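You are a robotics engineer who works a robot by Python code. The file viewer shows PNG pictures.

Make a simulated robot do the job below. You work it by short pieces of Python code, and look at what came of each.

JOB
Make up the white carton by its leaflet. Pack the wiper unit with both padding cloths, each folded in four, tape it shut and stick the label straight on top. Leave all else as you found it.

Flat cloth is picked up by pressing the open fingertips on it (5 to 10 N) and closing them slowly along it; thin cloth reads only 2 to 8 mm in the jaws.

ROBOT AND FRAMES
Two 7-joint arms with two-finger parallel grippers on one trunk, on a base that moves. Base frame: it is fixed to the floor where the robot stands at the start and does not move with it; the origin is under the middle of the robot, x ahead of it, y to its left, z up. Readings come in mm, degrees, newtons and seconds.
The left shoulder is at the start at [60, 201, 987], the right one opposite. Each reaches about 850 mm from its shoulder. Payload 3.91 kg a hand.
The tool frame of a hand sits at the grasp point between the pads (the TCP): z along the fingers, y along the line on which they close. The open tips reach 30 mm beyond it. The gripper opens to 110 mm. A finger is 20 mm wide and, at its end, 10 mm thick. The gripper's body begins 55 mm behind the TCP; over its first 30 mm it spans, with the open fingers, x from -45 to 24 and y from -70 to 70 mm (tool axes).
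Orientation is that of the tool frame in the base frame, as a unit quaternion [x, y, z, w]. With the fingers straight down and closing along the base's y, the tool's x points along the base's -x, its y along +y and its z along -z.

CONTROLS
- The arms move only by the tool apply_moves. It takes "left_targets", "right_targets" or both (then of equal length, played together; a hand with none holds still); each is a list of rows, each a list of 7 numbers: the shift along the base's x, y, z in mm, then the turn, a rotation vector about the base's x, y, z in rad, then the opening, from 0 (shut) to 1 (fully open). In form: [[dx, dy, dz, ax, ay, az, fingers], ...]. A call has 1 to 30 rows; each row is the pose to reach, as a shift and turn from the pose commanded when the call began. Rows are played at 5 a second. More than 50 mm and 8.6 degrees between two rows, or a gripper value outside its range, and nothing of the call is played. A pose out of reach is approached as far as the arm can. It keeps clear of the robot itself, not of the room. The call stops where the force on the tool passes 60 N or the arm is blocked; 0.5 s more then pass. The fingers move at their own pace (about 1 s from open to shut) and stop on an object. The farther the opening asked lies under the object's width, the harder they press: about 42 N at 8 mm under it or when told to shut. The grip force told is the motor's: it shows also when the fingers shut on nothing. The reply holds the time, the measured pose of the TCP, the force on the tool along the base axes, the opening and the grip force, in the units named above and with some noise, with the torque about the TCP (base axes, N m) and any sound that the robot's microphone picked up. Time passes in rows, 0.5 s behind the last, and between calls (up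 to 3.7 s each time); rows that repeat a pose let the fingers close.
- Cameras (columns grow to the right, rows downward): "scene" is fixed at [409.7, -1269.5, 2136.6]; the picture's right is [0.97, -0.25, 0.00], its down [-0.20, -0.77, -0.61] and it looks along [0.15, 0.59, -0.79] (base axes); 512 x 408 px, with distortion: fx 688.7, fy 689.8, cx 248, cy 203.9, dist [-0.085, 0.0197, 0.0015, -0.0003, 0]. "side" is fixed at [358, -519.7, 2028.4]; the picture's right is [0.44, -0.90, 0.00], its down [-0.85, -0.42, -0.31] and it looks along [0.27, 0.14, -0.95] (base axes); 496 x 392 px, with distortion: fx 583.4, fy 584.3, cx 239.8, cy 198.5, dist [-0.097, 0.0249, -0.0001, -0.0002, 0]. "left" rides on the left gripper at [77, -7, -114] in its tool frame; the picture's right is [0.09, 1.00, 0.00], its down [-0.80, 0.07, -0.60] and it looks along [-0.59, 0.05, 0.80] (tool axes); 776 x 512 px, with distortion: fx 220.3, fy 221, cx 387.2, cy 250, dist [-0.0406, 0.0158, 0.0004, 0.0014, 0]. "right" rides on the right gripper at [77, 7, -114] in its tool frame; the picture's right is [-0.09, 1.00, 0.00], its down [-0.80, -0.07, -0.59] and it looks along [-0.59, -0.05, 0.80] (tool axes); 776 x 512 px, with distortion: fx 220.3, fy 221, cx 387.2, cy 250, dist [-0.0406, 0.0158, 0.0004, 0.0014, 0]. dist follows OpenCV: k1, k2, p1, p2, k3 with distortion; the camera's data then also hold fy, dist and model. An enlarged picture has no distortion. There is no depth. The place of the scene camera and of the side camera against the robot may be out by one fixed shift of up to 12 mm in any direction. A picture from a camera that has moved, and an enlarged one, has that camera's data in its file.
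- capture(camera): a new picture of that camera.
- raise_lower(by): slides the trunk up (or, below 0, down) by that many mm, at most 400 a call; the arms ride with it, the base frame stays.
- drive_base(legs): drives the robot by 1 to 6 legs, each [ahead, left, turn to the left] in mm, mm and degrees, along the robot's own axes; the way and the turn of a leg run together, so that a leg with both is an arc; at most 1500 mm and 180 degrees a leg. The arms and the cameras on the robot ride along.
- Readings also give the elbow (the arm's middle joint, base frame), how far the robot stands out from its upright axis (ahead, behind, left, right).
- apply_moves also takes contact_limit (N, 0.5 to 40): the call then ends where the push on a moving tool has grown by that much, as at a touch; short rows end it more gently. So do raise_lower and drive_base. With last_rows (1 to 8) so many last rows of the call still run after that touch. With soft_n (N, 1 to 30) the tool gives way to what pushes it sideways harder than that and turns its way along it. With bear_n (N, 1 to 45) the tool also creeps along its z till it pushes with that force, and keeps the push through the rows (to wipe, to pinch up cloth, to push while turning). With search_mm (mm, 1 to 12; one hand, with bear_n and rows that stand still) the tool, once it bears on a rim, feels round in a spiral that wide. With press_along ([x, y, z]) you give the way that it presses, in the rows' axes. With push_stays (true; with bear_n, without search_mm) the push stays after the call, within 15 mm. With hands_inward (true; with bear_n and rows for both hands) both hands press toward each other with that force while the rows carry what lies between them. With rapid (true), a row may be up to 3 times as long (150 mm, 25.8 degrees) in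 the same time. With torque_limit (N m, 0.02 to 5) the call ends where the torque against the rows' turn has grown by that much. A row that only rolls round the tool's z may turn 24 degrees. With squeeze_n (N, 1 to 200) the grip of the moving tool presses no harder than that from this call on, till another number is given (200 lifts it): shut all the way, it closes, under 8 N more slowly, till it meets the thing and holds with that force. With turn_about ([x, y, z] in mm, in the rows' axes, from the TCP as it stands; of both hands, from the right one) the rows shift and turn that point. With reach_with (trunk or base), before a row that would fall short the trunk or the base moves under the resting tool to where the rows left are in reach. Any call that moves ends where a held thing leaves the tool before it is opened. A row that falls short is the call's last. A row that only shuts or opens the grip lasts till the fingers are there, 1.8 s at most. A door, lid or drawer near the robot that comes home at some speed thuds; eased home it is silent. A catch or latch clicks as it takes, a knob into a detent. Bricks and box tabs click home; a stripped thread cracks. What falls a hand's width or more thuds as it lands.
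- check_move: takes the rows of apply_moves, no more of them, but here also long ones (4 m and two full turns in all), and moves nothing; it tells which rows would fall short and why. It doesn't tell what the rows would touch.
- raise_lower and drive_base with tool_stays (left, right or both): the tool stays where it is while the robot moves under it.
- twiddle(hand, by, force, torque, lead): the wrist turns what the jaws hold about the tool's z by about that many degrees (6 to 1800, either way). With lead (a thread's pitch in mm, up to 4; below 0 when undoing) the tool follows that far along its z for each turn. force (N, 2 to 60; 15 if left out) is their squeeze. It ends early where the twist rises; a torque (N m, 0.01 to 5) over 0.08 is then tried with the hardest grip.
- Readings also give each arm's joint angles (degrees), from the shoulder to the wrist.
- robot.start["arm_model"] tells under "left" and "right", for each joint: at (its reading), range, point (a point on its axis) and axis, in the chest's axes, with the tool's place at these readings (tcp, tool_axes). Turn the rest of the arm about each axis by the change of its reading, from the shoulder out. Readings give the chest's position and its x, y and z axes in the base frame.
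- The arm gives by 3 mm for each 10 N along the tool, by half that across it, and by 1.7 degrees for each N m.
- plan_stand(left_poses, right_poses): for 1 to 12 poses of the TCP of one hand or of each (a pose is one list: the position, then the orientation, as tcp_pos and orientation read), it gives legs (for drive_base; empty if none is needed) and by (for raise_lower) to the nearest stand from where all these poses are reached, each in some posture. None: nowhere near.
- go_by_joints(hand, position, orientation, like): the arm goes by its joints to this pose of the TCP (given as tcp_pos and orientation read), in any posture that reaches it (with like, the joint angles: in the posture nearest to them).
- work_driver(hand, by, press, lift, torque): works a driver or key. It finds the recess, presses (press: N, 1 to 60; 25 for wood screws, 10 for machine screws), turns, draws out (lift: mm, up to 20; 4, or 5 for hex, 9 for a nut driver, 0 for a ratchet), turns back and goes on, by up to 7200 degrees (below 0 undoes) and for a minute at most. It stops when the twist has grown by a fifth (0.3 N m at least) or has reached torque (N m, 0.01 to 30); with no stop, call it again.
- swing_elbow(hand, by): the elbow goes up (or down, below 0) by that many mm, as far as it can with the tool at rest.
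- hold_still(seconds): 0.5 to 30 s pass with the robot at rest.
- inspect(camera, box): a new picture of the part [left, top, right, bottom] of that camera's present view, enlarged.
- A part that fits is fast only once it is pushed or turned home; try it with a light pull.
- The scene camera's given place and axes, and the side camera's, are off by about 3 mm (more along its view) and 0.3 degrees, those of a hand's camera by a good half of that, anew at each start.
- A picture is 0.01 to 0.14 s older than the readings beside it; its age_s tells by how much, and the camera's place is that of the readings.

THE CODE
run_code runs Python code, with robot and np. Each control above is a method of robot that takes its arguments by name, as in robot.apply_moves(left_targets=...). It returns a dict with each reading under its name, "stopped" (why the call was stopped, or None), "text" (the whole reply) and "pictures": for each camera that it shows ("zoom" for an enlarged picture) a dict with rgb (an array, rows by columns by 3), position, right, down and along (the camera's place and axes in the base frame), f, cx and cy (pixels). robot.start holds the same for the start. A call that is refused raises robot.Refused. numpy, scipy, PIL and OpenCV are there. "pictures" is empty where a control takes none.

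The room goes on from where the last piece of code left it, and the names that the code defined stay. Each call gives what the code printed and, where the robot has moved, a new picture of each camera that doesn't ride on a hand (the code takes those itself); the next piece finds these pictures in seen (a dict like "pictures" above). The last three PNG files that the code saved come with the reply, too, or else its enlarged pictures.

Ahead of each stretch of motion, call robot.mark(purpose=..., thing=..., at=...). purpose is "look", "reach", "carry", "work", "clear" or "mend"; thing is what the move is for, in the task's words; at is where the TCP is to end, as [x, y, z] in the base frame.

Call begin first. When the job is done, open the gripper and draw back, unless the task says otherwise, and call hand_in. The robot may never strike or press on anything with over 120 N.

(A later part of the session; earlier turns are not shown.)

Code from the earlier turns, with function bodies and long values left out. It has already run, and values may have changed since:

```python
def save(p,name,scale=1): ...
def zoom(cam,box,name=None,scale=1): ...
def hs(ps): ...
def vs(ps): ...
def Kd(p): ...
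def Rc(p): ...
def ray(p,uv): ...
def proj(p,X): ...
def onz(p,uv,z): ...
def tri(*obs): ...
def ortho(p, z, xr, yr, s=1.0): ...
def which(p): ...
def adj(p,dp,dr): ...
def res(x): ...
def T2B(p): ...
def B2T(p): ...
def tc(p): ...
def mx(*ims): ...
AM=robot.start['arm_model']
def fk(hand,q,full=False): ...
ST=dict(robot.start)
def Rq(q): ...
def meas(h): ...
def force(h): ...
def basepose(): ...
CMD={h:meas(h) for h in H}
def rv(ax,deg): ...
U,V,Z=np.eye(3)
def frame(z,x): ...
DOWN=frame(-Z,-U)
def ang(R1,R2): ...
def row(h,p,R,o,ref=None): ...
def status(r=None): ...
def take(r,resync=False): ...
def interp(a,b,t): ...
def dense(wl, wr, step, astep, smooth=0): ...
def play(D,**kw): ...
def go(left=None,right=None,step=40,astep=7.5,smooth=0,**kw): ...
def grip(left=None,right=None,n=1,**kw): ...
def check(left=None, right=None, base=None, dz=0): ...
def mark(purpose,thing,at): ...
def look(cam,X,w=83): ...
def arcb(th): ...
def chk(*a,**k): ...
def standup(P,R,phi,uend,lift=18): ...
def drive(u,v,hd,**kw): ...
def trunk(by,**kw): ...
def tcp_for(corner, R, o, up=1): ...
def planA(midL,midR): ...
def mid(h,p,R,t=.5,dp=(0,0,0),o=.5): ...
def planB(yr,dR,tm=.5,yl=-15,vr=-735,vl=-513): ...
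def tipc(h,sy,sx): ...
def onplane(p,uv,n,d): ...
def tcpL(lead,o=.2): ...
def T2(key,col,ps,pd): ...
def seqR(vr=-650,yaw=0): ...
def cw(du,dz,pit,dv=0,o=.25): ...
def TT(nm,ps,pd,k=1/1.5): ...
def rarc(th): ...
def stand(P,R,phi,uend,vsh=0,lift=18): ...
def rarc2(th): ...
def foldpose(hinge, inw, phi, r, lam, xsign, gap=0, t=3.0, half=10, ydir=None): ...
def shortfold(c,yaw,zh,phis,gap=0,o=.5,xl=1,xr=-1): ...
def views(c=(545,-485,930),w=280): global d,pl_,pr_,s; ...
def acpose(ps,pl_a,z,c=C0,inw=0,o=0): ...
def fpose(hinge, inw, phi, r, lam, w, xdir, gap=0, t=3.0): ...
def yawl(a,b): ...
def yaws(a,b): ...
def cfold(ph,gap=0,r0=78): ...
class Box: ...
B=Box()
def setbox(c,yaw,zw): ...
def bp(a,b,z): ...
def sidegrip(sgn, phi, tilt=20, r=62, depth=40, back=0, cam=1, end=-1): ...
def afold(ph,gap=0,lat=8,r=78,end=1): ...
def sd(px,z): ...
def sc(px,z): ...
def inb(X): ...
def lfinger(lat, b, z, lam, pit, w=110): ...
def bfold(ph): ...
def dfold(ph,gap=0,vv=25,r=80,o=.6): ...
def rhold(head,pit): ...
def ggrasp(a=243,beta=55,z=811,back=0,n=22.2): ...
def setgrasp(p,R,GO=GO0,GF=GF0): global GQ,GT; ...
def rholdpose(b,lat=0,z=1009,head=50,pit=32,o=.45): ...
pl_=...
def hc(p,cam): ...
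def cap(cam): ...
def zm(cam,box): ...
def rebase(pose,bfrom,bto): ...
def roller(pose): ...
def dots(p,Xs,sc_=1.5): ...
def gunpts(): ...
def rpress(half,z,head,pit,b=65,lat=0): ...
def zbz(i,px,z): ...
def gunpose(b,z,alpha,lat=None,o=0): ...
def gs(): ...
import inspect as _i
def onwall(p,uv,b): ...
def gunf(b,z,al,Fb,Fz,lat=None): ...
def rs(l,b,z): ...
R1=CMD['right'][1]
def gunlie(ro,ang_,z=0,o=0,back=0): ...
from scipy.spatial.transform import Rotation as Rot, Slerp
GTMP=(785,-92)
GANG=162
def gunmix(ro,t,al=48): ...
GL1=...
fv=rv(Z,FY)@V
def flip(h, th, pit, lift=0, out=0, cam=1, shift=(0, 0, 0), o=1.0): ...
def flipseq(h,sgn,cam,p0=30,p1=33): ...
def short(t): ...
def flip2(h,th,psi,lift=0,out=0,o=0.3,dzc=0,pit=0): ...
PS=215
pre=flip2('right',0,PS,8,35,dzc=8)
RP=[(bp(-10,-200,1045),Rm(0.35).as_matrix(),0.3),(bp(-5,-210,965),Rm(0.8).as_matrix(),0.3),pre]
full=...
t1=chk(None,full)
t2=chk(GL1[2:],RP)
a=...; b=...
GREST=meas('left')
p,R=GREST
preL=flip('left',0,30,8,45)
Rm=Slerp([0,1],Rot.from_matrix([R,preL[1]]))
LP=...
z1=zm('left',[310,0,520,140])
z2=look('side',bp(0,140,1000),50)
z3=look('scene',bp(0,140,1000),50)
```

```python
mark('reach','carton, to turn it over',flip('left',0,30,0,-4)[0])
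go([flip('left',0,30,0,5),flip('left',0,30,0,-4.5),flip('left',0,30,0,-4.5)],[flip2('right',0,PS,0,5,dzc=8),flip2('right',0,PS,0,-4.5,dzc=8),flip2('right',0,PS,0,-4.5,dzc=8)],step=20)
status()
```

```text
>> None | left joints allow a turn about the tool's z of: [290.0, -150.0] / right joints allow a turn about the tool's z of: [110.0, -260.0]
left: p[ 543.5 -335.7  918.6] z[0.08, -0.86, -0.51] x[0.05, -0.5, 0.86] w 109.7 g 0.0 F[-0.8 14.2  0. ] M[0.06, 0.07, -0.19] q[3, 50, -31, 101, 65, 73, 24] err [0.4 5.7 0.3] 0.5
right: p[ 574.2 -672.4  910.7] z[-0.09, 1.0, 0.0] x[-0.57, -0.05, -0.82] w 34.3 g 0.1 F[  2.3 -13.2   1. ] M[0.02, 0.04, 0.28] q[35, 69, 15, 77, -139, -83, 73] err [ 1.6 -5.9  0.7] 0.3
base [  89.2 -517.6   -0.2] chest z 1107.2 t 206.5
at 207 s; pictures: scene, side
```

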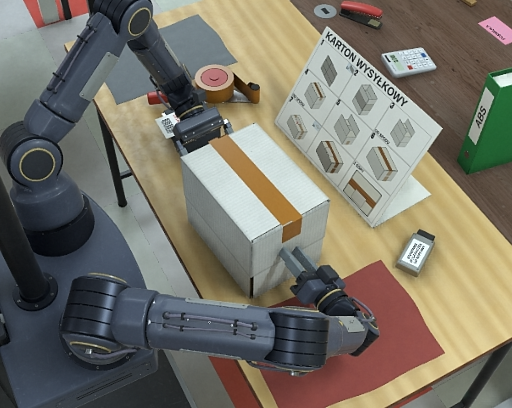

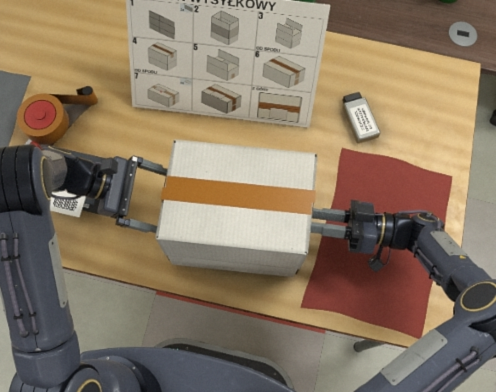

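```python
SQ=-3.8
mark('work','turn the carton over',flip('left',-180,40,-17,SQ)[0])
LL=[flip('left',0,p,l,SQ) for p,l in ((24,20),(17,42),(9,65),(0,85))]; RR=[flip2('right',0,PS,l,SQ,dzc=8) for l in (20,42,65,85)]
go(LL,RR,step=25,astep=7.5,smooth=1); status()
fl,fr=force('left')@fv,force('right')@fv
if fl>6 and fr<-6:
    TH=np.arange(7.5,91,7.5)
    go([flip('left',-t,0,85,SQ) for t in TH],[flip2('right',-t,PS,85,SQ,dzc=8) for t in TH],step=40,astep=8); status()
```

```text
>> None | left joints allow a turn about the tool's z of: [200.0, -150.0] / right joints allow a turn about the tool's z of: [100.0, -270.0]
left: p[ 544.2 -336.3  987. ] z[0.09, -1.0, 0.0] x[0.0, 0.0, 1.0] w 109.7 g 0.1 F[ 0.1 12.7 -0.2] M[-0.14, 0.05, -0.12] q[14, 53, -22, 97, 70, 97, 22] err [1.1 5.4 0. ] 0.0
right: p[ 574.2 -672.3  994.4] z[-0.09, 1.0, -0.01] x[-0.58, -0.06, -0.82] w 34.3 g 0.3 F[  1.7 -12.2  -1.5] M[-0.18, 0.0, 0.14] q[34, 57, 18, 85, -136, -83, 78] err [ 1.5 -5.1 -0.6] 0.7
base [  89.2 -517.6   -0.2] chest z 1107.9 t 208.0
>> None | left joints allow a turn about the tool's z of: [110.0, -240.0] / right joints allow a turn about the tool's z of: [200.0, -170.0]
left: p[ 543.6 -336.3  986.2] z[0.09, -1.0, -0.0] x[-1.0, -0.09, 0.0] w 109.9 g 0.1 F[-0.6 12.6 -0.8] M[-0.18, -0.01, -0.38] q[22, 51, -11, 97, 65, 91, -66] err [ 0.6  5.4 -0.8] 0.2
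right: p[ 567.2 -672.8  986.6] z[-0.08, 1.0, 0.0] x[0.81, 0.06, -0.58] w 34.3 g 0.1 F[  2.6 -11.7  -0.8] M[0.03, 0.04, -0.02] q[43, 61, 30, 86, -145, -77, -7] err [ 2.5 -4.9 -0.4] 0.8
base [  89.2 -517.6   -0.2] chest z 1107.8 t 210.8
at 211 s; pictures: scene, side
```

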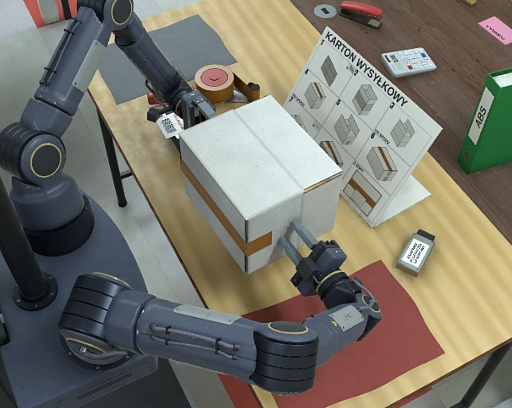

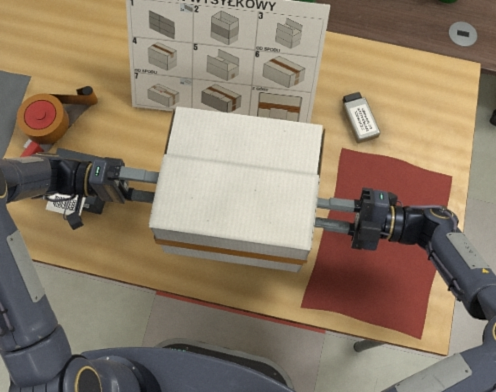

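```python
TH=np.arange(97.5,181,7.5)
LL=[flip('left',-t,0,85,SQ) for t in TH]; RR=[flip2('right',-t,PS,85,SQ,dzc=8) for t in TH]
dn=((7.5,80),(15,66),(22,48),(29,28),(35,8),(40,-7))
LL+=[flip('left',-180,p,l,SQ) for p,l in dn]; RR+=[flip2('right',-180,PS,l,SQ,dzc=8) for p,l in dn]
t=chk(LL,RR); print(short(t))
if short(t)=='OK':
    go(LL,RR,step=40,astep=8); status()
    views((560,-480,880),260)
```

```text
OK
>> None | left joints allow a turn about the tool's z of: [120.0, -330.0] / right joints allow a turn about the tool's z of: [290.0, -80.0]
left: p[ 544.3 -337.2  916.8] z[0.07, -0.76, -0.65] x[-0.06, 0.64, -0.76] w 109.7 g 0.0 F[-0.5 12.5  0.1] M[0.14, 0.09, -0.27] q[12, 43, -12, 104, 49, 53, -144] err [1.1 5.1 0.2] 0.5
right: p[ 574.6 -672.4  886.4] z[-0.09, 1.0, -0.0] x[0.58, 0.06, 0.81] w 34.3 g 0.0 F[  1.8 -12.1  -1.2] M[-0.04, 0.01, 0.26] q[39, 74, 21, 74, -145, -81, -105] err [ 1.9 -5.2 -0.6] 0.5
base [  89.2 -517.6   -0.2] chest z 1107.8 t 214.9
at 215 s; pictures: scene, side, a.png, b.png
```

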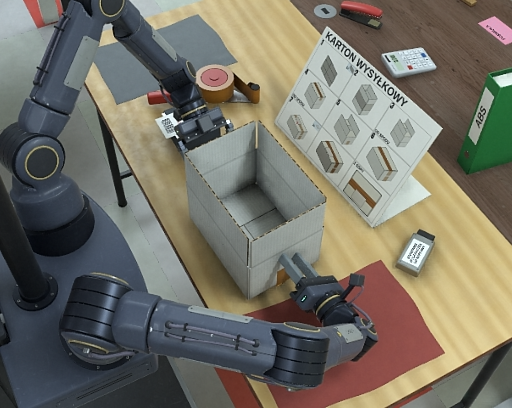

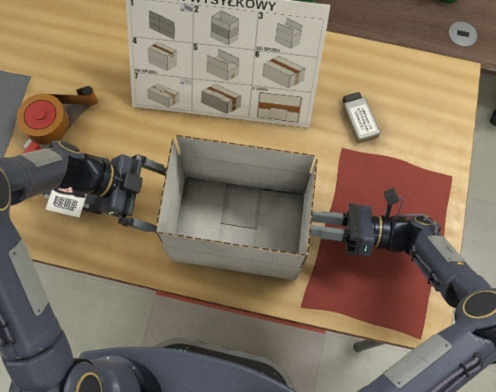

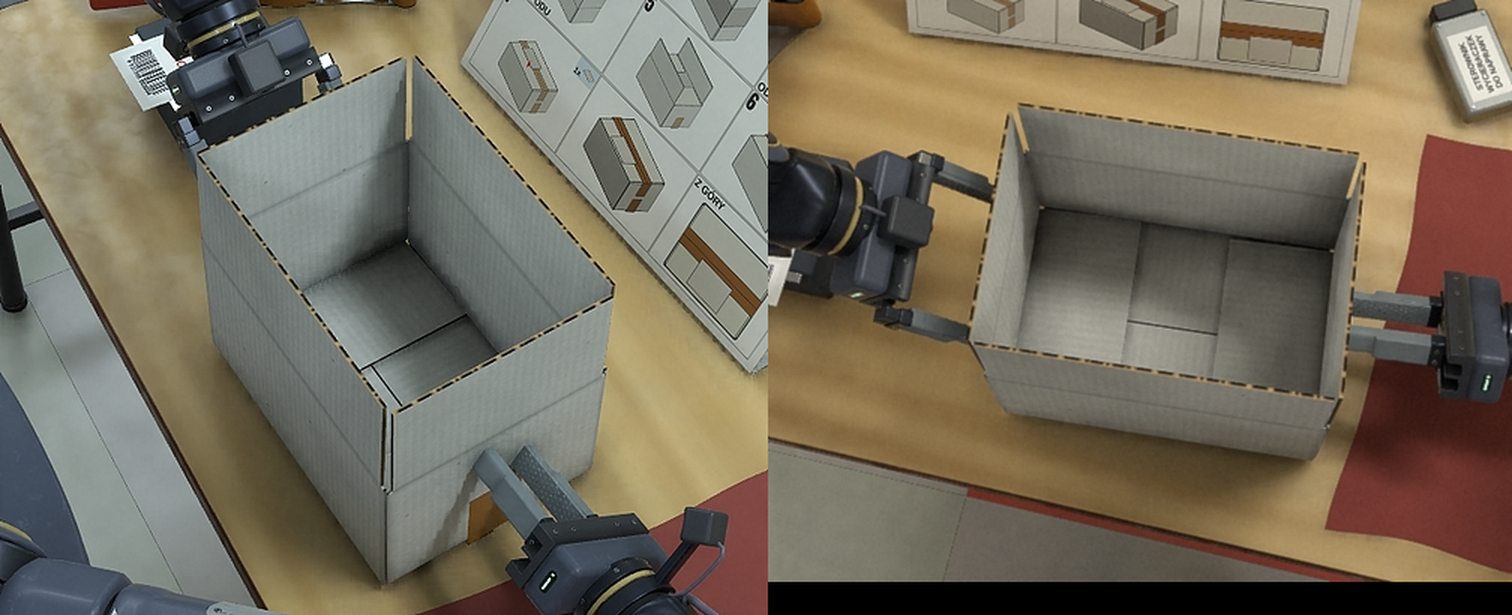

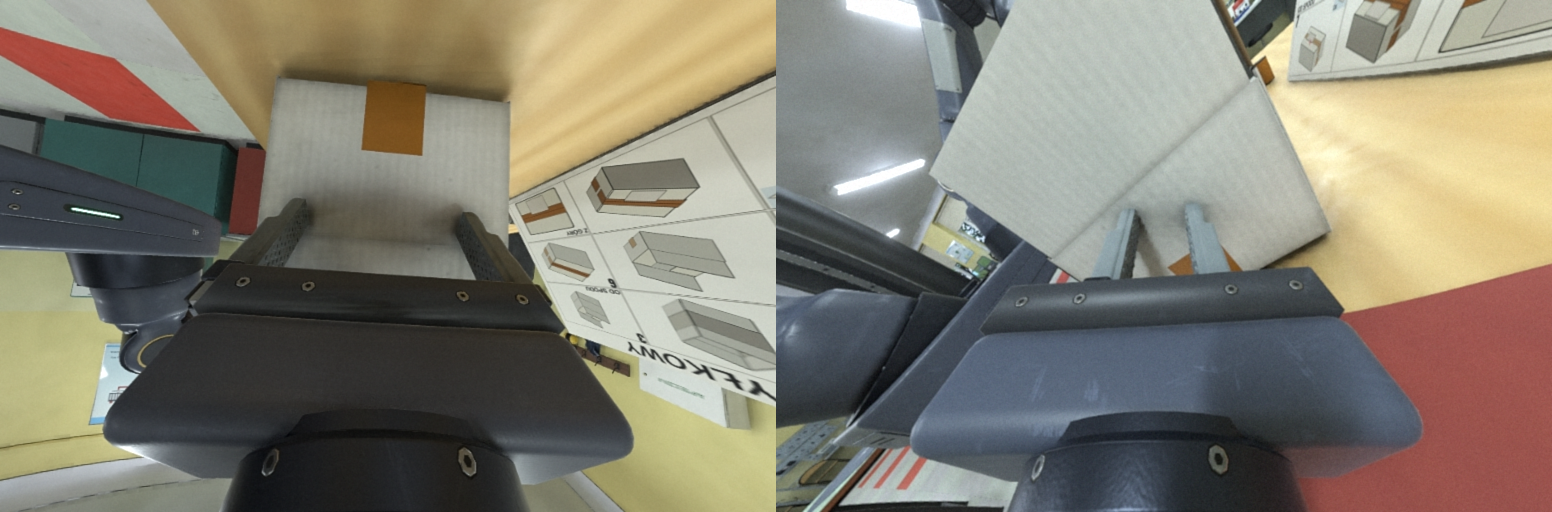

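```python
go([flip('left',-180,40,-18,SQ)],[flip2('right',-180,PS,-18,SQ,dzc=8)],step=6); status()
fz=force('left')[2]+force('right')[2]
print(fz)
if fz<0.5:
    go([flip('left',-180,40,-21,SQ)],[flip2('right',-180,PS,-21,SQ,dzc=8)],step=6); status()
mark('clear','carton',flip('left',-180,40,10,25)[0])
go([flip('left',-180,40,-17,4),flip('left',-180,40,20,25)],[flip2('right',-180,PS,-17,4,dzc=8),flip2('right',-180,PS,20,35,dzc=8)],step=25); status()
views((600,-780,780),230)
```

```text
>> None | left joints allow a turn about the tool's z of: [110.0, -330.0] / right joints allow a turn about the tool's z of: [290.0, -70.0]
left: p[ 543.9 -337.2  906. ] z[0.07, -0.76, -0.65] x[-0.06, 0.64, -0.76] w 109.7 g 0.1 F[-0.4 11.8 -0.1] M[0.1, 0.09, -0.29] q[13, 44, -11, 103, 49, 52, -145] err [0.7 5.1 0.4] 0.4
right: p[ 574.7 -672.2  879.3] z[-0.09, 1.0, 0.0] x[0.58, 0.05, 0.81] w 34.3 g 0.1 F[  2.5 -12.1   9. ] M[0.15, 0.12, 0.18] q[39, 75, 20, 73, -145, -81, -106] err [ 2.  -5.   3.3] 0.4
base [  89.2 -517.6   -0.2] chest z 1108.0 t 215.5
8.9
>> None | left joints allow a turn about the tool's z of: [120.0, -330.0] / right joints allow a turn about the tool's z of: [290.0, -80.0]
left: p[ 541.5 -313.9  943.7] z[0.07, -0.76, -0.64] x[-0.06, 0.64, -0.77] w 109.7 g 0.1 F[0.6 0.1 0.4] M[0.05, 0.07, -0.11] q[14, 39, -13, 103, 45, 58, -141] err [ 1.  -0.3  0.1] 0.3
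right: p[ 576.3 -705.   914.2] z[-0.09, 1.0, -0.0] x[0.58, 0.05, 0.82] w 34.3 g 0.1 F[0.9 0.3 0.1] M[-0.01, 0.01, 0.17] q[41, 70, 20, 74, -144, -86, -103] err [0.1 0.8 0.2] 0.4
base [  89.2 -517.6   -0.2] chest z 1107.8 t 217.2
at 217 s; pictures: scene, side, a.png, b.png
```

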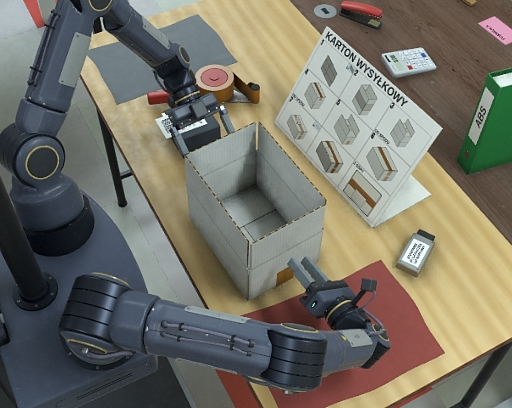

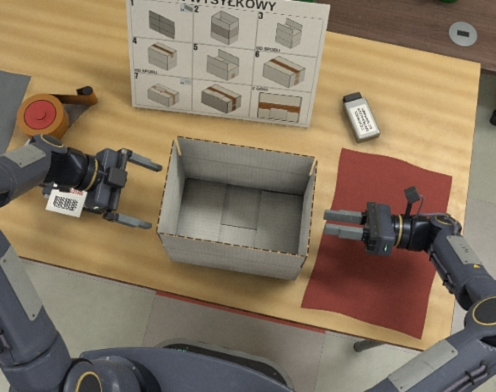

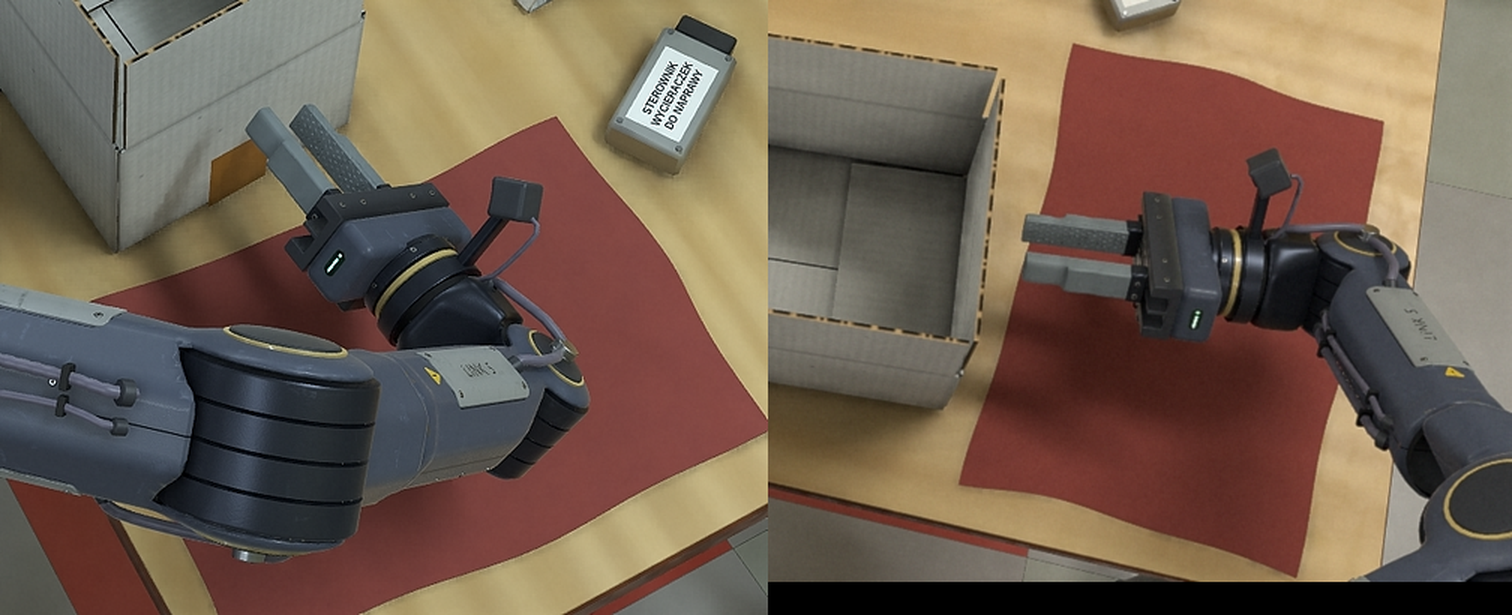

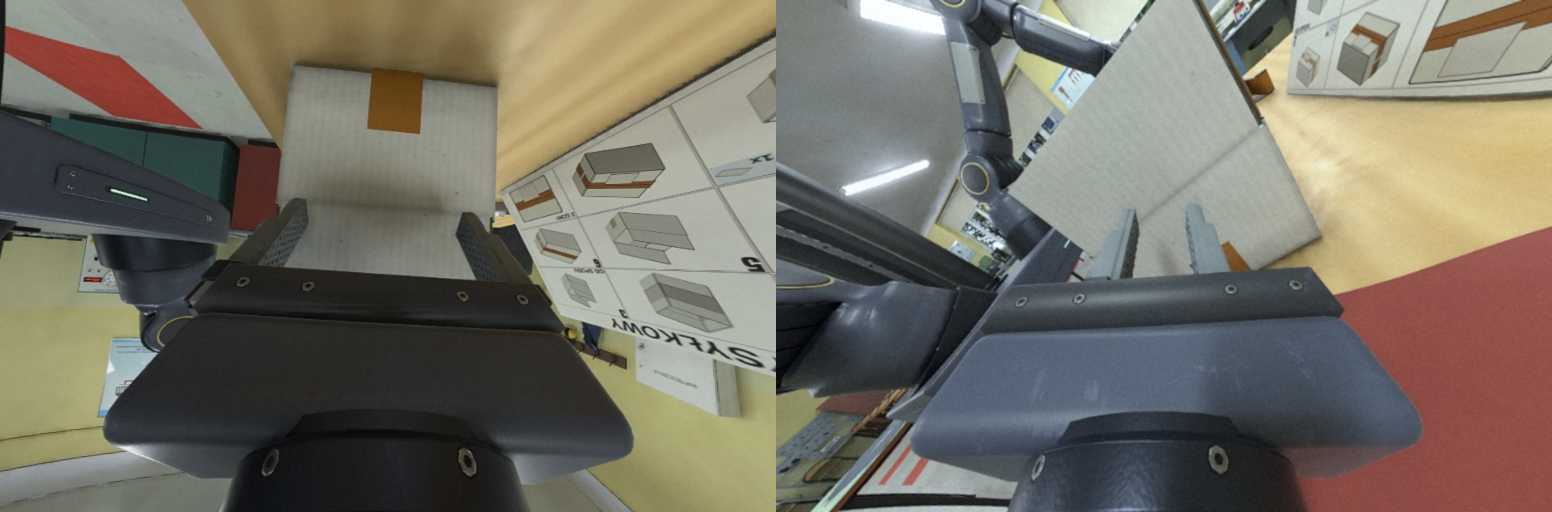

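```python
for nm,px in dict(farL=(1073,44),farR=(1383,122),nearL=(960,486),nearR=(1297,577),farM=(1225,72),nearM=(1130,532),leftM=(1018,280)).items(): print(nm,sd(px,780))
for nm,px in dict(farL=(556,117),nearR=(218,612),rightM=(530,530),farM=(675,280)).items(): print(nm,sc(px,780))
TT('box nearR bottom',(117,251),(944,409)); TT('box nearR hinge',(118,149),(962,373))
s=look('scene',(560,-505,900),200); d=look('side',(560,-505,900),220); save(hs([s,d]),'a.png',1.5)
s2=look('scene',(880,-735,790),70); d2=look('side',(880,-735,790),70); save(hs([s2,d2]),'b.png',1.5)
```

```text
farL [ 796.5 -697.2  780. ]
farR [ 785.1 -958.4  780. ]
nearL [ 414.9 -675.5  780. ]
nearR [ 405.  -936.6  780. ]
farM [ 800. -825.  780.]
nearM [ 409.8 -808.3  780. ]
leftM [ 585.5 -689.3  780. ]
farL [ 797. -698.  780.]
nearR [ 410.1 -900.2  780. ]
rightM [ 608.4 -944.8  780. ]
farM [ 793.9 -843.1  780. ]
box nearR bottom [ 470.3 -651.7  784.4] [0.6, 0.6]
box nearR hinge [ 472.  -651.9  913.5] [0.7, 0.7]
at 217 s; pictures: a.png, b.png
```

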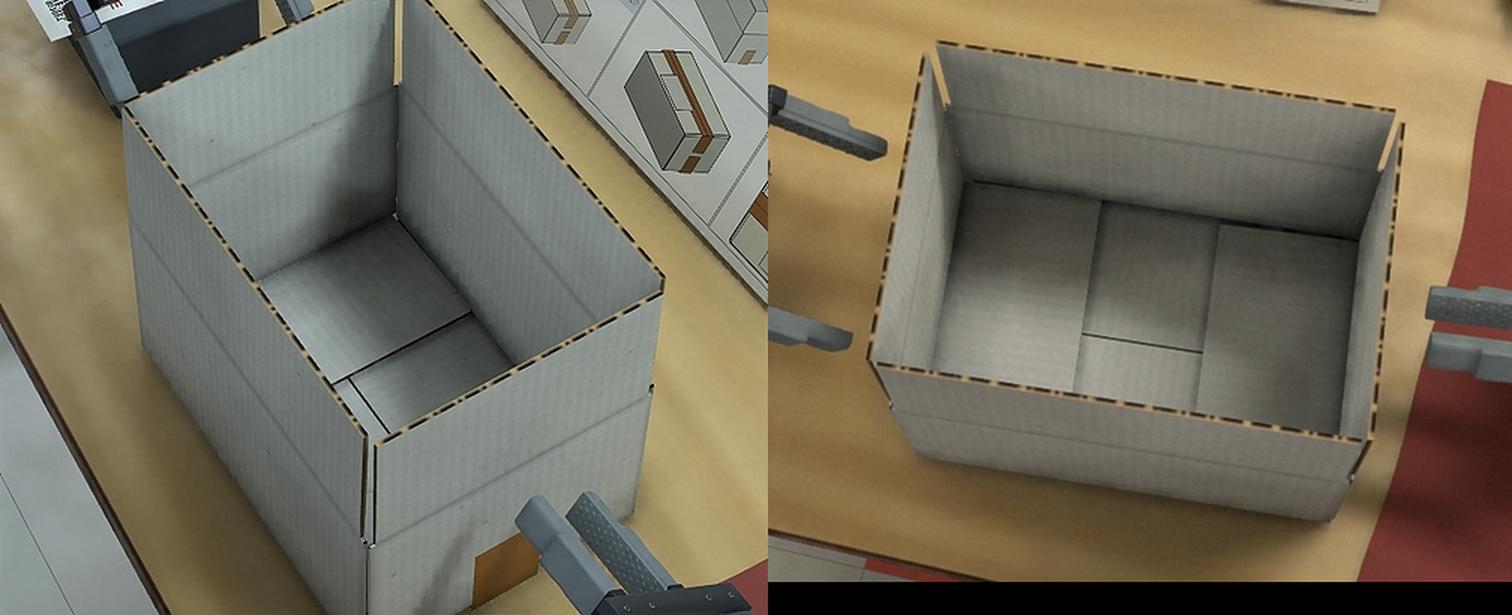

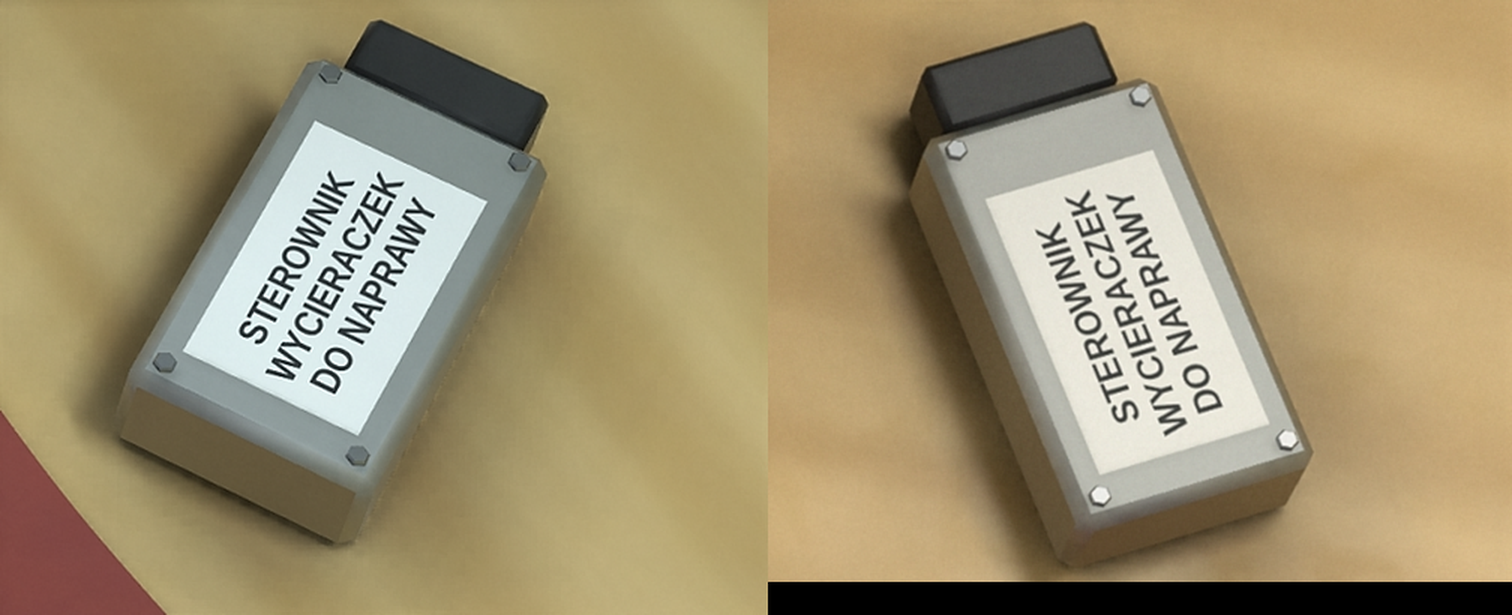

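```python
a1=TT('near long flap R',(366,436),(1362,441)); a2=TT('near long flap L',(127,109),(879,363)); a3=TT('far long R',(664,277),(1395,110)); a4=sd((938,42),a3[2]); print(a4)
TT('short R near',(376,445),(1371,437)); TT('short R far',(662,293),(1402,124)); TT('floor farL',(397,216),(963,181)); TT('hinge farL',(398,86),(947,107))
print('yaw near',np.degrees(np.arctan2(-(a2-a1)[0],(a2-a1)[1])),'centre',(a1+a2+a3+a4)/4)
s_,d_=s,d; s,d=s2,d2
w1=TT('s1',(329,74),(956,150)); w2=TT('s2',(518,161),(1140,95)); w3=TT('s3',(357,456),(1288,439)); w4=TT('s4',(164,362),(1100,496))
TT('conn',(375,24),(932,66)); TT('conn2',(545,100),(1092,26)); TT('corner',(355,495),(1310,455))
WC=(w1+w2+w3+w4)/4; wa=(w1+w2-w3-w4)/2; print(WC,np.linalg.norm(wa),np.degrees(np.arctan2(wa[1],wa[0])),np.linalg.norm(w1-w2))
s,d=s_,d_
```

```text
near long flap R [ 473.1 -647.  1009. ] [0.0, 0.0]
near long flap L [ 457.3 -384.7 1008.1] [0.3, 0.3]
far long R [ 664.2 -629.  1007.9] [0.2, 0.2]
[ 646.7 -367.4 1007.9]
short R near [ 477.  -651.5 1004.3] [0.4, 0.4]
short R far [ 659.4 -634.8 1002.7] [0.7, 0.7]
floor farL [ 645.2 -361.7  779.1] [1.3, 1.3]
hinge farL [ 645.2 -363.1  909.9] [0.3, 0.3]
yaw near 3.4410830214907 centre [ 560.3 -507.  1008.2]
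s1 [ 897.9 -687.1  804.7] [0.1, 0.1]
s2 [ 920.5 -724.9  804.7] [0.1, 0.1]
s3 [ 844.7 -770.   804.7] [0.1, 0.1]
s4 [ 822.1 -732.   805. ] [0.0, 0.0]
conn [ 918.6 -678.6  800.4] [1.0, 1.0]
conn2 [ 938.5 -712.3  799.5] [0.2, 0.2]
corner [ 842.5 -775.7  800.5] [1.5, 1.5]
[ 871.3 -728.5  804.8] 88.13507588433521 30.653618690598414 44.034298693302446
at 217 s; pictures: none, as the robot has not moved
```

```python
print(ST['stands out'],ST['trunk travel left (down, up)']); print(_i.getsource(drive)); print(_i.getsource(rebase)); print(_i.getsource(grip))
setbox((560.3,-507),3.5,913.5)
WANG=30.7
def hand(tip,yaw,tilt=0,o=0,tx=0):
    # fingers down; yaw 0: closing along v, camera toward the robot. tilt>0: wrist leans toward the hand's -y (right at yaw 0); tx>0: wrist leans toward the camera side
    Q=rv(Z,yaw); R=Q@rv(U,tilt)@rv(V,-tx)@DOWN
    return np.array(tip,float)-30*R[:,2],R,o
print(hand((0,0,0),0,30),hand((0,0,0),0,0,0,20))
class Cl: pass
def setcloth(c,yaw):
    Cl.c=np.array([c[0],c[1],779.5]); Cl.yaw=yaw; Cl.u=rv(Z,yaw)@U; Cl.v=rv(Z,yaw)@V
def cp(a,d,h): return Cl.c+a*Cl.u+d*Cl.v+h*Z
setcloth((600.4,-816.9),-3.3)
def fold1(a,sg=-1):
    return [hand(cp(a,0,50),Cl.yaw,0,.6),hand(cp(a,0,0),Cl.yaw,0,.6),hand(cp(a,-sg*35,125),Cl.yaw,0,0),hand(cp(a,sg*10,70),Cl.yaw,-sg*15,0),hand(cp(a,sg*85,18),Cl.yaw,-sg*30,0),hand(cp(a,sg*110,70),Cl.yaw,-sg*30,.4)]
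def into(yaw,sg): return [hand(bp(0,-sg*70,1225),yaw),hand(bp(0,-sg*115,975),yaw),hand(bp(0,sg*48,800),yaw),hand(bp(0,sg*40,1040),yaw)]
restL=[hand(cp(0,-45,60),Cl.yaw-90,0,.6),hand(cp(0,-45,0),Cl.yaw-90,0,.6),hand(cp(0,-45,445),Cl.yaw-60)]+into(B.yaw,1)+[hand((WC[0],WC[1],1040),WANG),hand((WC[0],WC[1],785),WANG),hand((WC[0],WC[1],1060),WANG),hand(bp(0,0,1060),B.yaw+90),hand(bp(0,0,800),B.yaw+90)]
upL=[hand(bp(0,200,1080),5,-30),hand(bp(60,-100,1120),0)]; upR=[hand((500,-830,950),-5,30)]
for bs in [(100,-800,-30),(140,-800,-30),(100,-780,-40),(140,-780,-40),(100,-850,-30),(140,-850,-20),(140,-750,-45),(170,-800,-20),(170,-850,0)]:
    print(bs,short(chk([hand(bp(0,-200,1100),0)]+fold1(155)+restL,None,base=bs)),'|',short(chk(None,upR+fold1(-155),base=bs)),'|',short(chk([hand(bp(0,-200,1100),0)]+fold1(155),upR+fold1(-155),base=bs)))
```

```text
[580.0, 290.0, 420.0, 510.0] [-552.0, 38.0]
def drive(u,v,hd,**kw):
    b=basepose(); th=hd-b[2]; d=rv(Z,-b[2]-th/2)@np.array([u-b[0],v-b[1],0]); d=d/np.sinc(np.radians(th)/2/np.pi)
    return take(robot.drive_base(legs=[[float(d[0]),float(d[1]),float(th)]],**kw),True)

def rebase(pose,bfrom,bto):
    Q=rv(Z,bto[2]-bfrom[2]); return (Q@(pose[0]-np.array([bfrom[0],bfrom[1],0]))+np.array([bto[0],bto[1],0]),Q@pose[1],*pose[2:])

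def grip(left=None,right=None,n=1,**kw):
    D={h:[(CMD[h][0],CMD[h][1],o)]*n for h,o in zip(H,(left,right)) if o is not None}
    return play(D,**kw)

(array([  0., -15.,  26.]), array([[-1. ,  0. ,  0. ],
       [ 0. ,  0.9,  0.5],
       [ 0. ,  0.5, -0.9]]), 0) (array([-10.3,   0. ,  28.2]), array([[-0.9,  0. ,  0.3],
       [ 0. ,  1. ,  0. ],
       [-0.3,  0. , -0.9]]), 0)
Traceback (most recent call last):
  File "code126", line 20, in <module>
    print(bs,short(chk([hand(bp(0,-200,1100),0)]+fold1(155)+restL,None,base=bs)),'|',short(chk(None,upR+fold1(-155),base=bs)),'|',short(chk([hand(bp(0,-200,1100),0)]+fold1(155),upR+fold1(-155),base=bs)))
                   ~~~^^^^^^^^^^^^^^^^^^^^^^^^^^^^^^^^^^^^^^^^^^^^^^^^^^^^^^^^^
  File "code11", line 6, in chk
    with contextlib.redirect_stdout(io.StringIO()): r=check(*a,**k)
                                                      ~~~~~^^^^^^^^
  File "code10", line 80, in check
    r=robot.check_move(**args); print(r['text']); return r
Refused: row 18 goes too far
at 217 s; pictures: scene, side
```

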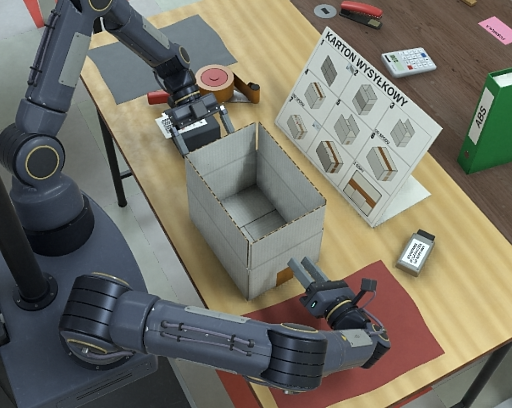

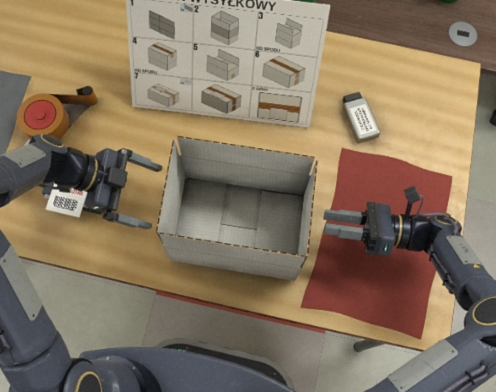

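```python
s=zm('scene',[0,170,290,401]); d=zm('side',[60,230,265,392]); save(hs([s,d]),'a.png',1.5)
s3=cap('scene'); save(hs([ortho(s3,0,(-400,700),(-1200,-100),0.6),ortho(s3,300,(-400,700),(-1200,-100),0.6)]),'b.png')
```

```text
at 217 s; pictures: a.png, b.png
```

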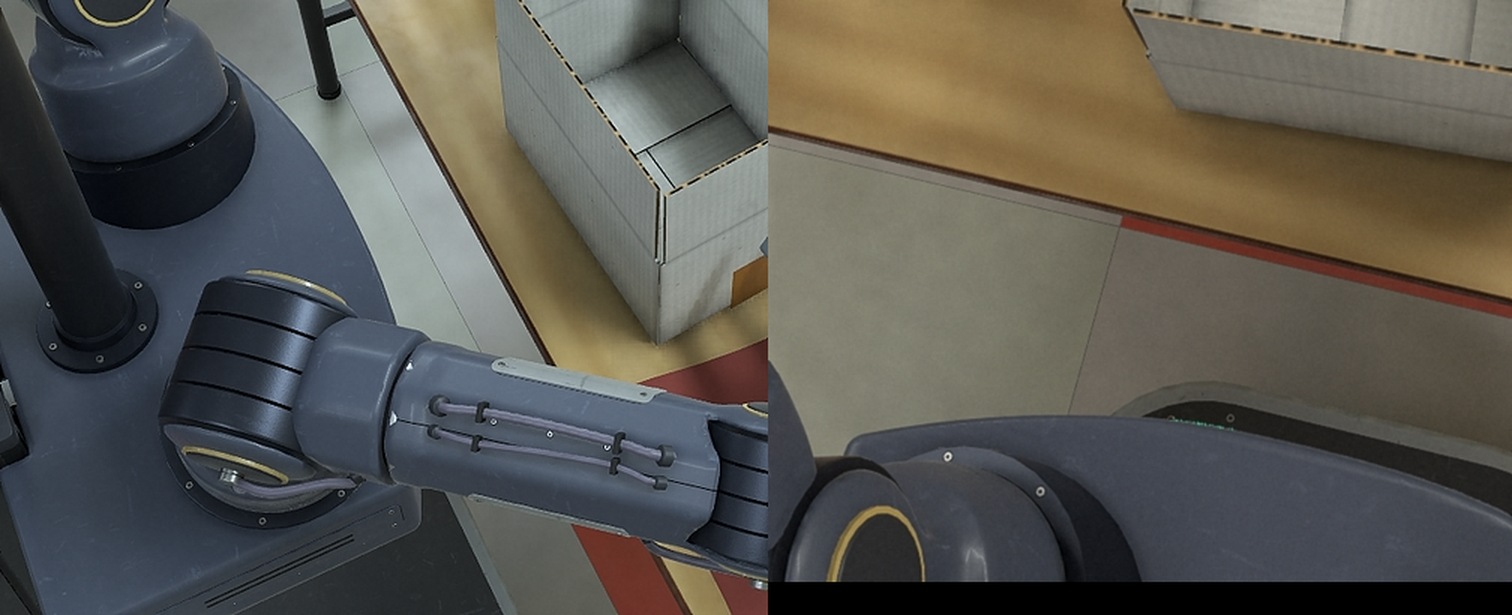

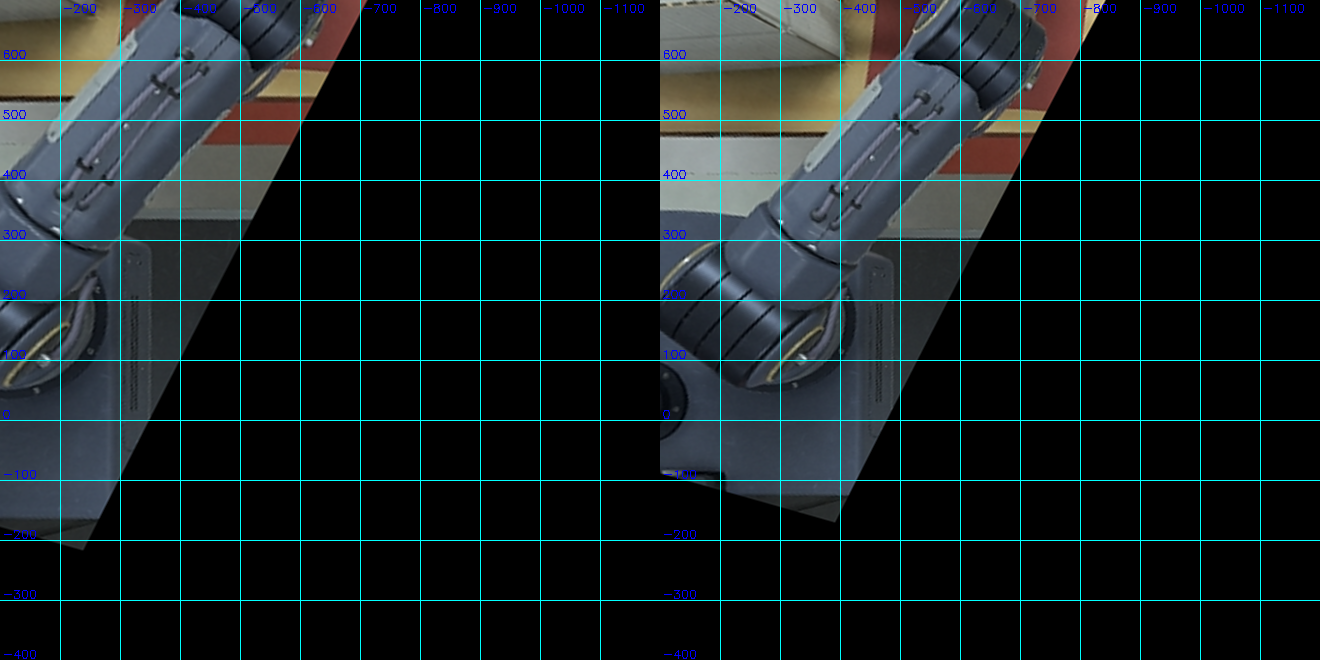

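```python
print(sd((1110,415),250),sd((1215,383),250),sd((1500,452),250), sd((850,440),930), sd((1120,415),930))
from scipy.optimize import least_squares
def chest():
    return B2T(np.array(ST['chest position'],float)), np.stack([B2T(np.array(a,float)) for a in ST['chest axes']],1)
print(chest())
def ik(h,pose,q0,base=None,dz=0):
    if base is not None: pose=rebase(pose,base,basepose())
    c,A=chest(); P=A.T@(pose[0]-dz*Z-c); O=A.T@pose[1]
    rg=np.array(AM[h]['range']); q0=np.clip(q0,rg[:,0]+1,rg[:,1]-1)
    def f(q):
        p,o=fk(h,q); return np.concatenate([p-P,Rot.from_matrix(o@O.T).as_rotvec()*300,0.02*(q-q0)])
    r=least_squares(f,q0,bounds=(rg[:,0],rg[:,1])); return r.x,np.linalg.norm(r.fun[:6])
print(ik('right',meas('right'),np.array(ST['right_joint angles'],float)))
for bs in [(100,-800,-30),(140,-800,-30),(100,-780,-40),(140,-780,-40),(100,-850,-30),(140,-850,-20),(140,-750,-45),(170,-800,-20)]:
    q=np.array([16,20,-6,115,-21,69,-17.]); e=0; Q=[]
    for w in fold1(-155): q,ee=ik('right',w,q,bs); e=max(e,ee); Q.append(q)
    print(bs,short(chk([hand(bp(0,-200,1100),0)]+fold1(155),None,base=bs)),'|',short(chk(restL,None,base=bs)),'| R %.0f'%e,np.round(Q[1]),np.round(Q[4]))
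```

```text
[ 280.  -307.8  250. ] [ 325.2 -387.2  250. ] [ 324.1 -633.7  250. ] [ 219.8 -286.2  930. ] [ 263.1 -418.8  930. ]
(array([  92.7, -515.2, 1107.8]), array([[ 1.,  0.,  0.],
       [-0.,  1., -0.],
       [-0.,  0.,  1.]]))
(array([  40.6,   69.9,   20.2,   73.3, -144.5,  -85.8, -102.9]), np.float64(0.00010943922291303302))
(100, -800, -30) OK | left: row 11, 12 (row 11: joint 6, 7 at its end; short by 79.0 mm and 63.0 degrees | R 0 [-56.  74.  -5.  93. -14.  29.  41.] [ -8.  67.  17. 106. -16.  20.   8.]
(140, -800, -30) OK | left: row 11, 12 (row 11: joint 6, 7 at its end; short by 73.0 mm and 57.0 degrees | R 0 [-60.  72.  -7. 101. -11.  24.  41.] [ -7.  64.  16. 114. -18.  14.   9.]
(100, -780, -40) OK | left: row 11, 12 (row 11: joint 6, 7 at its end; short by 78.0 mm and 62.0 degrees | R 0 [-58.  77.  -1.  89. -18.  33.  37.] [-13.  71.  19.  98. -16.  28.   4.]
(140, -780, -40) OK | left: row 11, 12 (row 11: joint 6, 7 at its end; short by 73.0 mm and 57.0 degrees | R 0 [-62.  74.  -3.  98. -15.  27.  38.] [-12.  68.  18. 106. -17.  22.   4.]
(100, -850, -30) OK | left: row 11, 12 (row 11: joint 6, 7 at its end; short by 94.0 mm and 74.0 degrees | R 0 [-61.  77.  -3.  87. -13.  33.  45.] [-15.  69.  18. 105. -17.  17.  15.]
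(140, -850, -20) OK | left: row 11, 12 (row 11: joint 6, 7 at its end; short by 84.0 mm and 67.0 degrees | R 0 [-61.  72.  -9. 101.  -6.  24.  47.] [ -8.  63.  13. 120. -21.   4.  20.]
(140, -750, -45) OK | left: row 11, 12 (row 11: joint 6, 7 at its end; short by 67.0 mm and 53.0 degrees | R 0 [-60.  74.  -2.  97. -18.  27.  35.] [-12.  70.  19. 102. -16.  28.  -1.]
(170, -800, -20) OK | left: row 11, 12 (row 11: joint 6, 7 at its end; short by 64.0 mm and 51.0 degrees | R 0 [-60.  69. -12. 113.  -2.  15.  41.] [  1.  59.  12. 127. -22.   3.  12.]
at 217 s; pictures: scene, side
```

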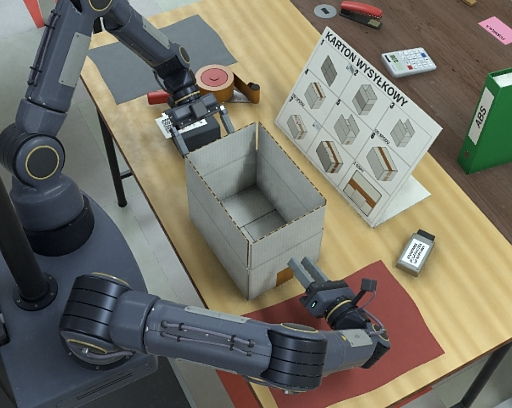

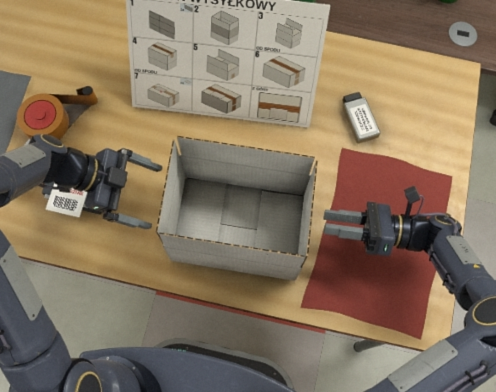

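```python
def yawed(W,a): return [(p,R@rv(Z,a),o) for p,R,o in W]
for bs in [(100,-800,-30),(100,-780,-40),(130,-760,-30),(130,-740,-20)]:
    for a in (0,180):
        W=[rebase(w,bs,basepose()) for w in yawed([hand(cp(-155,0,110),Cl.yaw,10,.6)]+fold1(-155),a)]
        print(bs,a,round(ang(W[0][1],meas('right')[1])),short(chk(None,W)),np.round(W[0][0]))
    W=[rebase(w,bs,basepose()) for w in [hand(cp(155,0,110),Cl.yaw,0,.6)]+fold1(155)]
    print('  L',round(ang(W[0][1],meas('left')[1])),np.round(W[0][0]))
```

```text
(100, -800, -30) 0 152 right: row 6, 7 (row 6: joint 5, 7 at its end; short by 101.0 mm and 18.0 degrees [ 396. -358.  919.]
(100, -800, -30) 180 87 OK [ 396. -358.  919.]
  L 118 [ 671. -215.  919.]
(100, -780, -40) 0 159 right: row 5, 6, 7 (row 5: joint 5, 7 at its end; short by 21.0 mm and 4.0 degrees [ 376. -322.  919.]
(100, -780, -40) 180 85 OK [ 376. -322.  919.]
  L 127 [ 622. -134.  920.]
(130, -760, -30) 0 152 right: row 5, 6, 7 (row 5: joint 5, 7 at its end; short by 22.0 mm and 4.0 degrees [ 389. -407.  919.]
(130, -760, -30) 180 87 OK [ 389. -407.  919.]
  L 118 [ 665. -265.  919.]
(130, -740, -20) 0 146 right: row 5, 6, 7 (row 5: joint 5, 7 at its end; short by 27.0 mm and 5.0 degrees [ 411. -480.  919.]
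(130, -740, -20) 180 90 OK [ 411. -480.  919.]
  L 110 [ 707. -387.  920.]
at 217 s; pictures: scene, side
```

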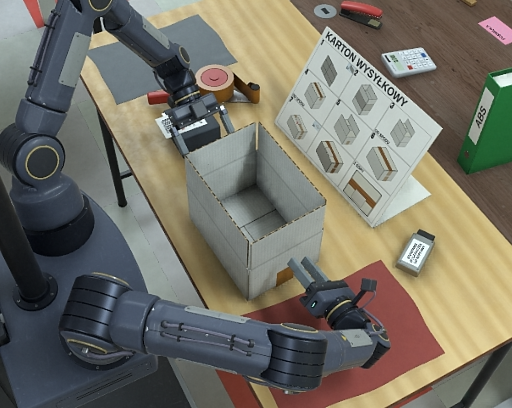

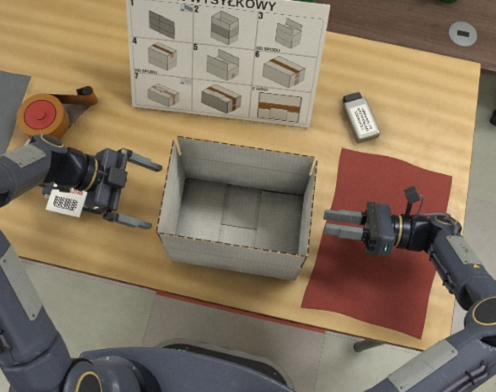

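```python
BR=(110,-790,-30)
Ltop=rebase(hand(cp(155,0,310),Cl.yaw,0,.6),BR,basepose()); print(Ltop[0])
pL,RL=CMD['left']; Rm=Slerp([0,1],Rot.from_matrix([RL,Ltop[1]]))
LP=[(pL+np.array([0,25,80.]),Rm(0.12).as_matrix(),0.9),(np.array([600,-250,1100.]),Rm(0.6).as_matrix(),0.7),Ltop]
pR,RR_=CMD['right']; Rtg=hand(cp(-155,0,110),Cl.yaw,0,.6)
Rq=rv(U,-35)@RR_
RP=[(pR+np.array([-15,-35,25.]),rv(U,-10)@RR_,0.4),(pR+np.array([-40,-80,55.]),rv(U,-25)@RR_,0.5),(np.array([520,-815,985.]),Rq,0.6)]
print(short(chk(LP,RP)))
qa,e=ik('right',RP[-1],np.array(ST['right_joint angles'],float)); qb,e2=ik('right',Rtg,np.array([10,40,-6,115,-21,45,0.])); print(qa,e,qb,e2)
c,A=chest()
for t in np.linspace(0,1,6):
    P,O=fk('right',qa+(qb-qa)*t); print(np.round(c+A@P),np.round(A@O[:,2],1))
```

```text
[ 667.1 -228.5 1119.5]
OK
[  40.    38.5   10.7   87.3 -159.7  -79.1  -95.3] 0.00426372886270761 [  4.1  24.4 -13.  123.3 -28.4  30.3  11.7] 0.005715685665619472
[ 520. -815.  985.] [-0.1  0.8 -0.6]
[ 604. -778. 1000.] [ 0.3  0.8 -0.5]
[ 653. -790. 1000.] [ 0.7  0.5 -0.5]
[ 642. -824.  974.] [ 0.7  0.2 -0.7]
[ 565. -840.  936.] [ 0.4 -0.  -0.9]
[ 446. -808.  920.] [-0.  0. -1.]
at 217 s; pictures: scene, side
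```

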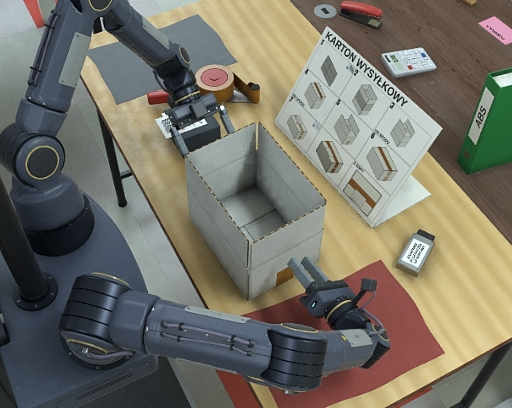

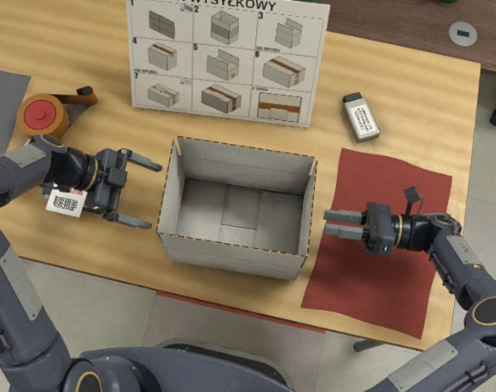

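```python
def byjoints(h,pose,like):
    Rb=rv(Z,13.15)@pose[1] if False else np.stack([T2B(pose[1][:,i]) for i in range(3)],1)
    return take(robot.go_by_joints(hand=h,position=[float(x) for x in T2B(pose[0])],orientation=[float(x) for x in Rot.from_matrix(Rb).as_quat()],like=[float(x) for x in like]),True)
RP=[(pR+np.array([-15,-35,20.]),rv(U,-4)@RR_,0.4),(pR+np.array([-40,-80,45.]),rv(U,-9)@RR_,0.5),(np.array([520,-815,975.]),rv(U,-12)@RR_,0.6)]
mark('reach','red padding cloth',hand(cp(-155,0,0),0)[0])
go(LP,RP,step=45,astep=8,smooth=2); status()
byjoints('right',Rtg,qb); status()
```

```text
>> None | left joints allow a turn about the tool's z of: [200.0, -180.0] / right joints allow a turn about the tool's z of: [290.0, -80.0]
Traceback (most recent call last):
  File "code131", line 6, in <module>
    go(LP,RP,step=45,astep=8,smooth=2); status()
    ~~^^^^^^^^^^^^^^^^^^^^^^^^^^^^^^^^
  File "code10", line 64, in go
    def go(left=None,right=None,step=40,astep=7.5,smooth=0,**kw): return play(dense(left,right,step,astep,smooth),**kw)
                                                                         ~~~~^^^^^^^^^^^^^^^^^^^^^^^^^^^^^^^^^^^^^^^^^^
  File "code10", line 57, in play
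    off=[h for h in D if np.linalg.norm(meas(h)[0]-CMD[h][0])>12 or ang(meas(h)[1],CMD[h][1])>6]
                                        ~~~~^^^
  File "code10", line 4, in meas
    def meas(h): return B2T(ST[h+'_tcp_pos']), RT.T@Rq(ST[h+'_orientation'])
                                                    ~~^^^^^^^^^^^^^^^^^^^^^^
TypeError: 'numpy.ndarray' object is not callable
at 221 s; pictures: scene, side
```

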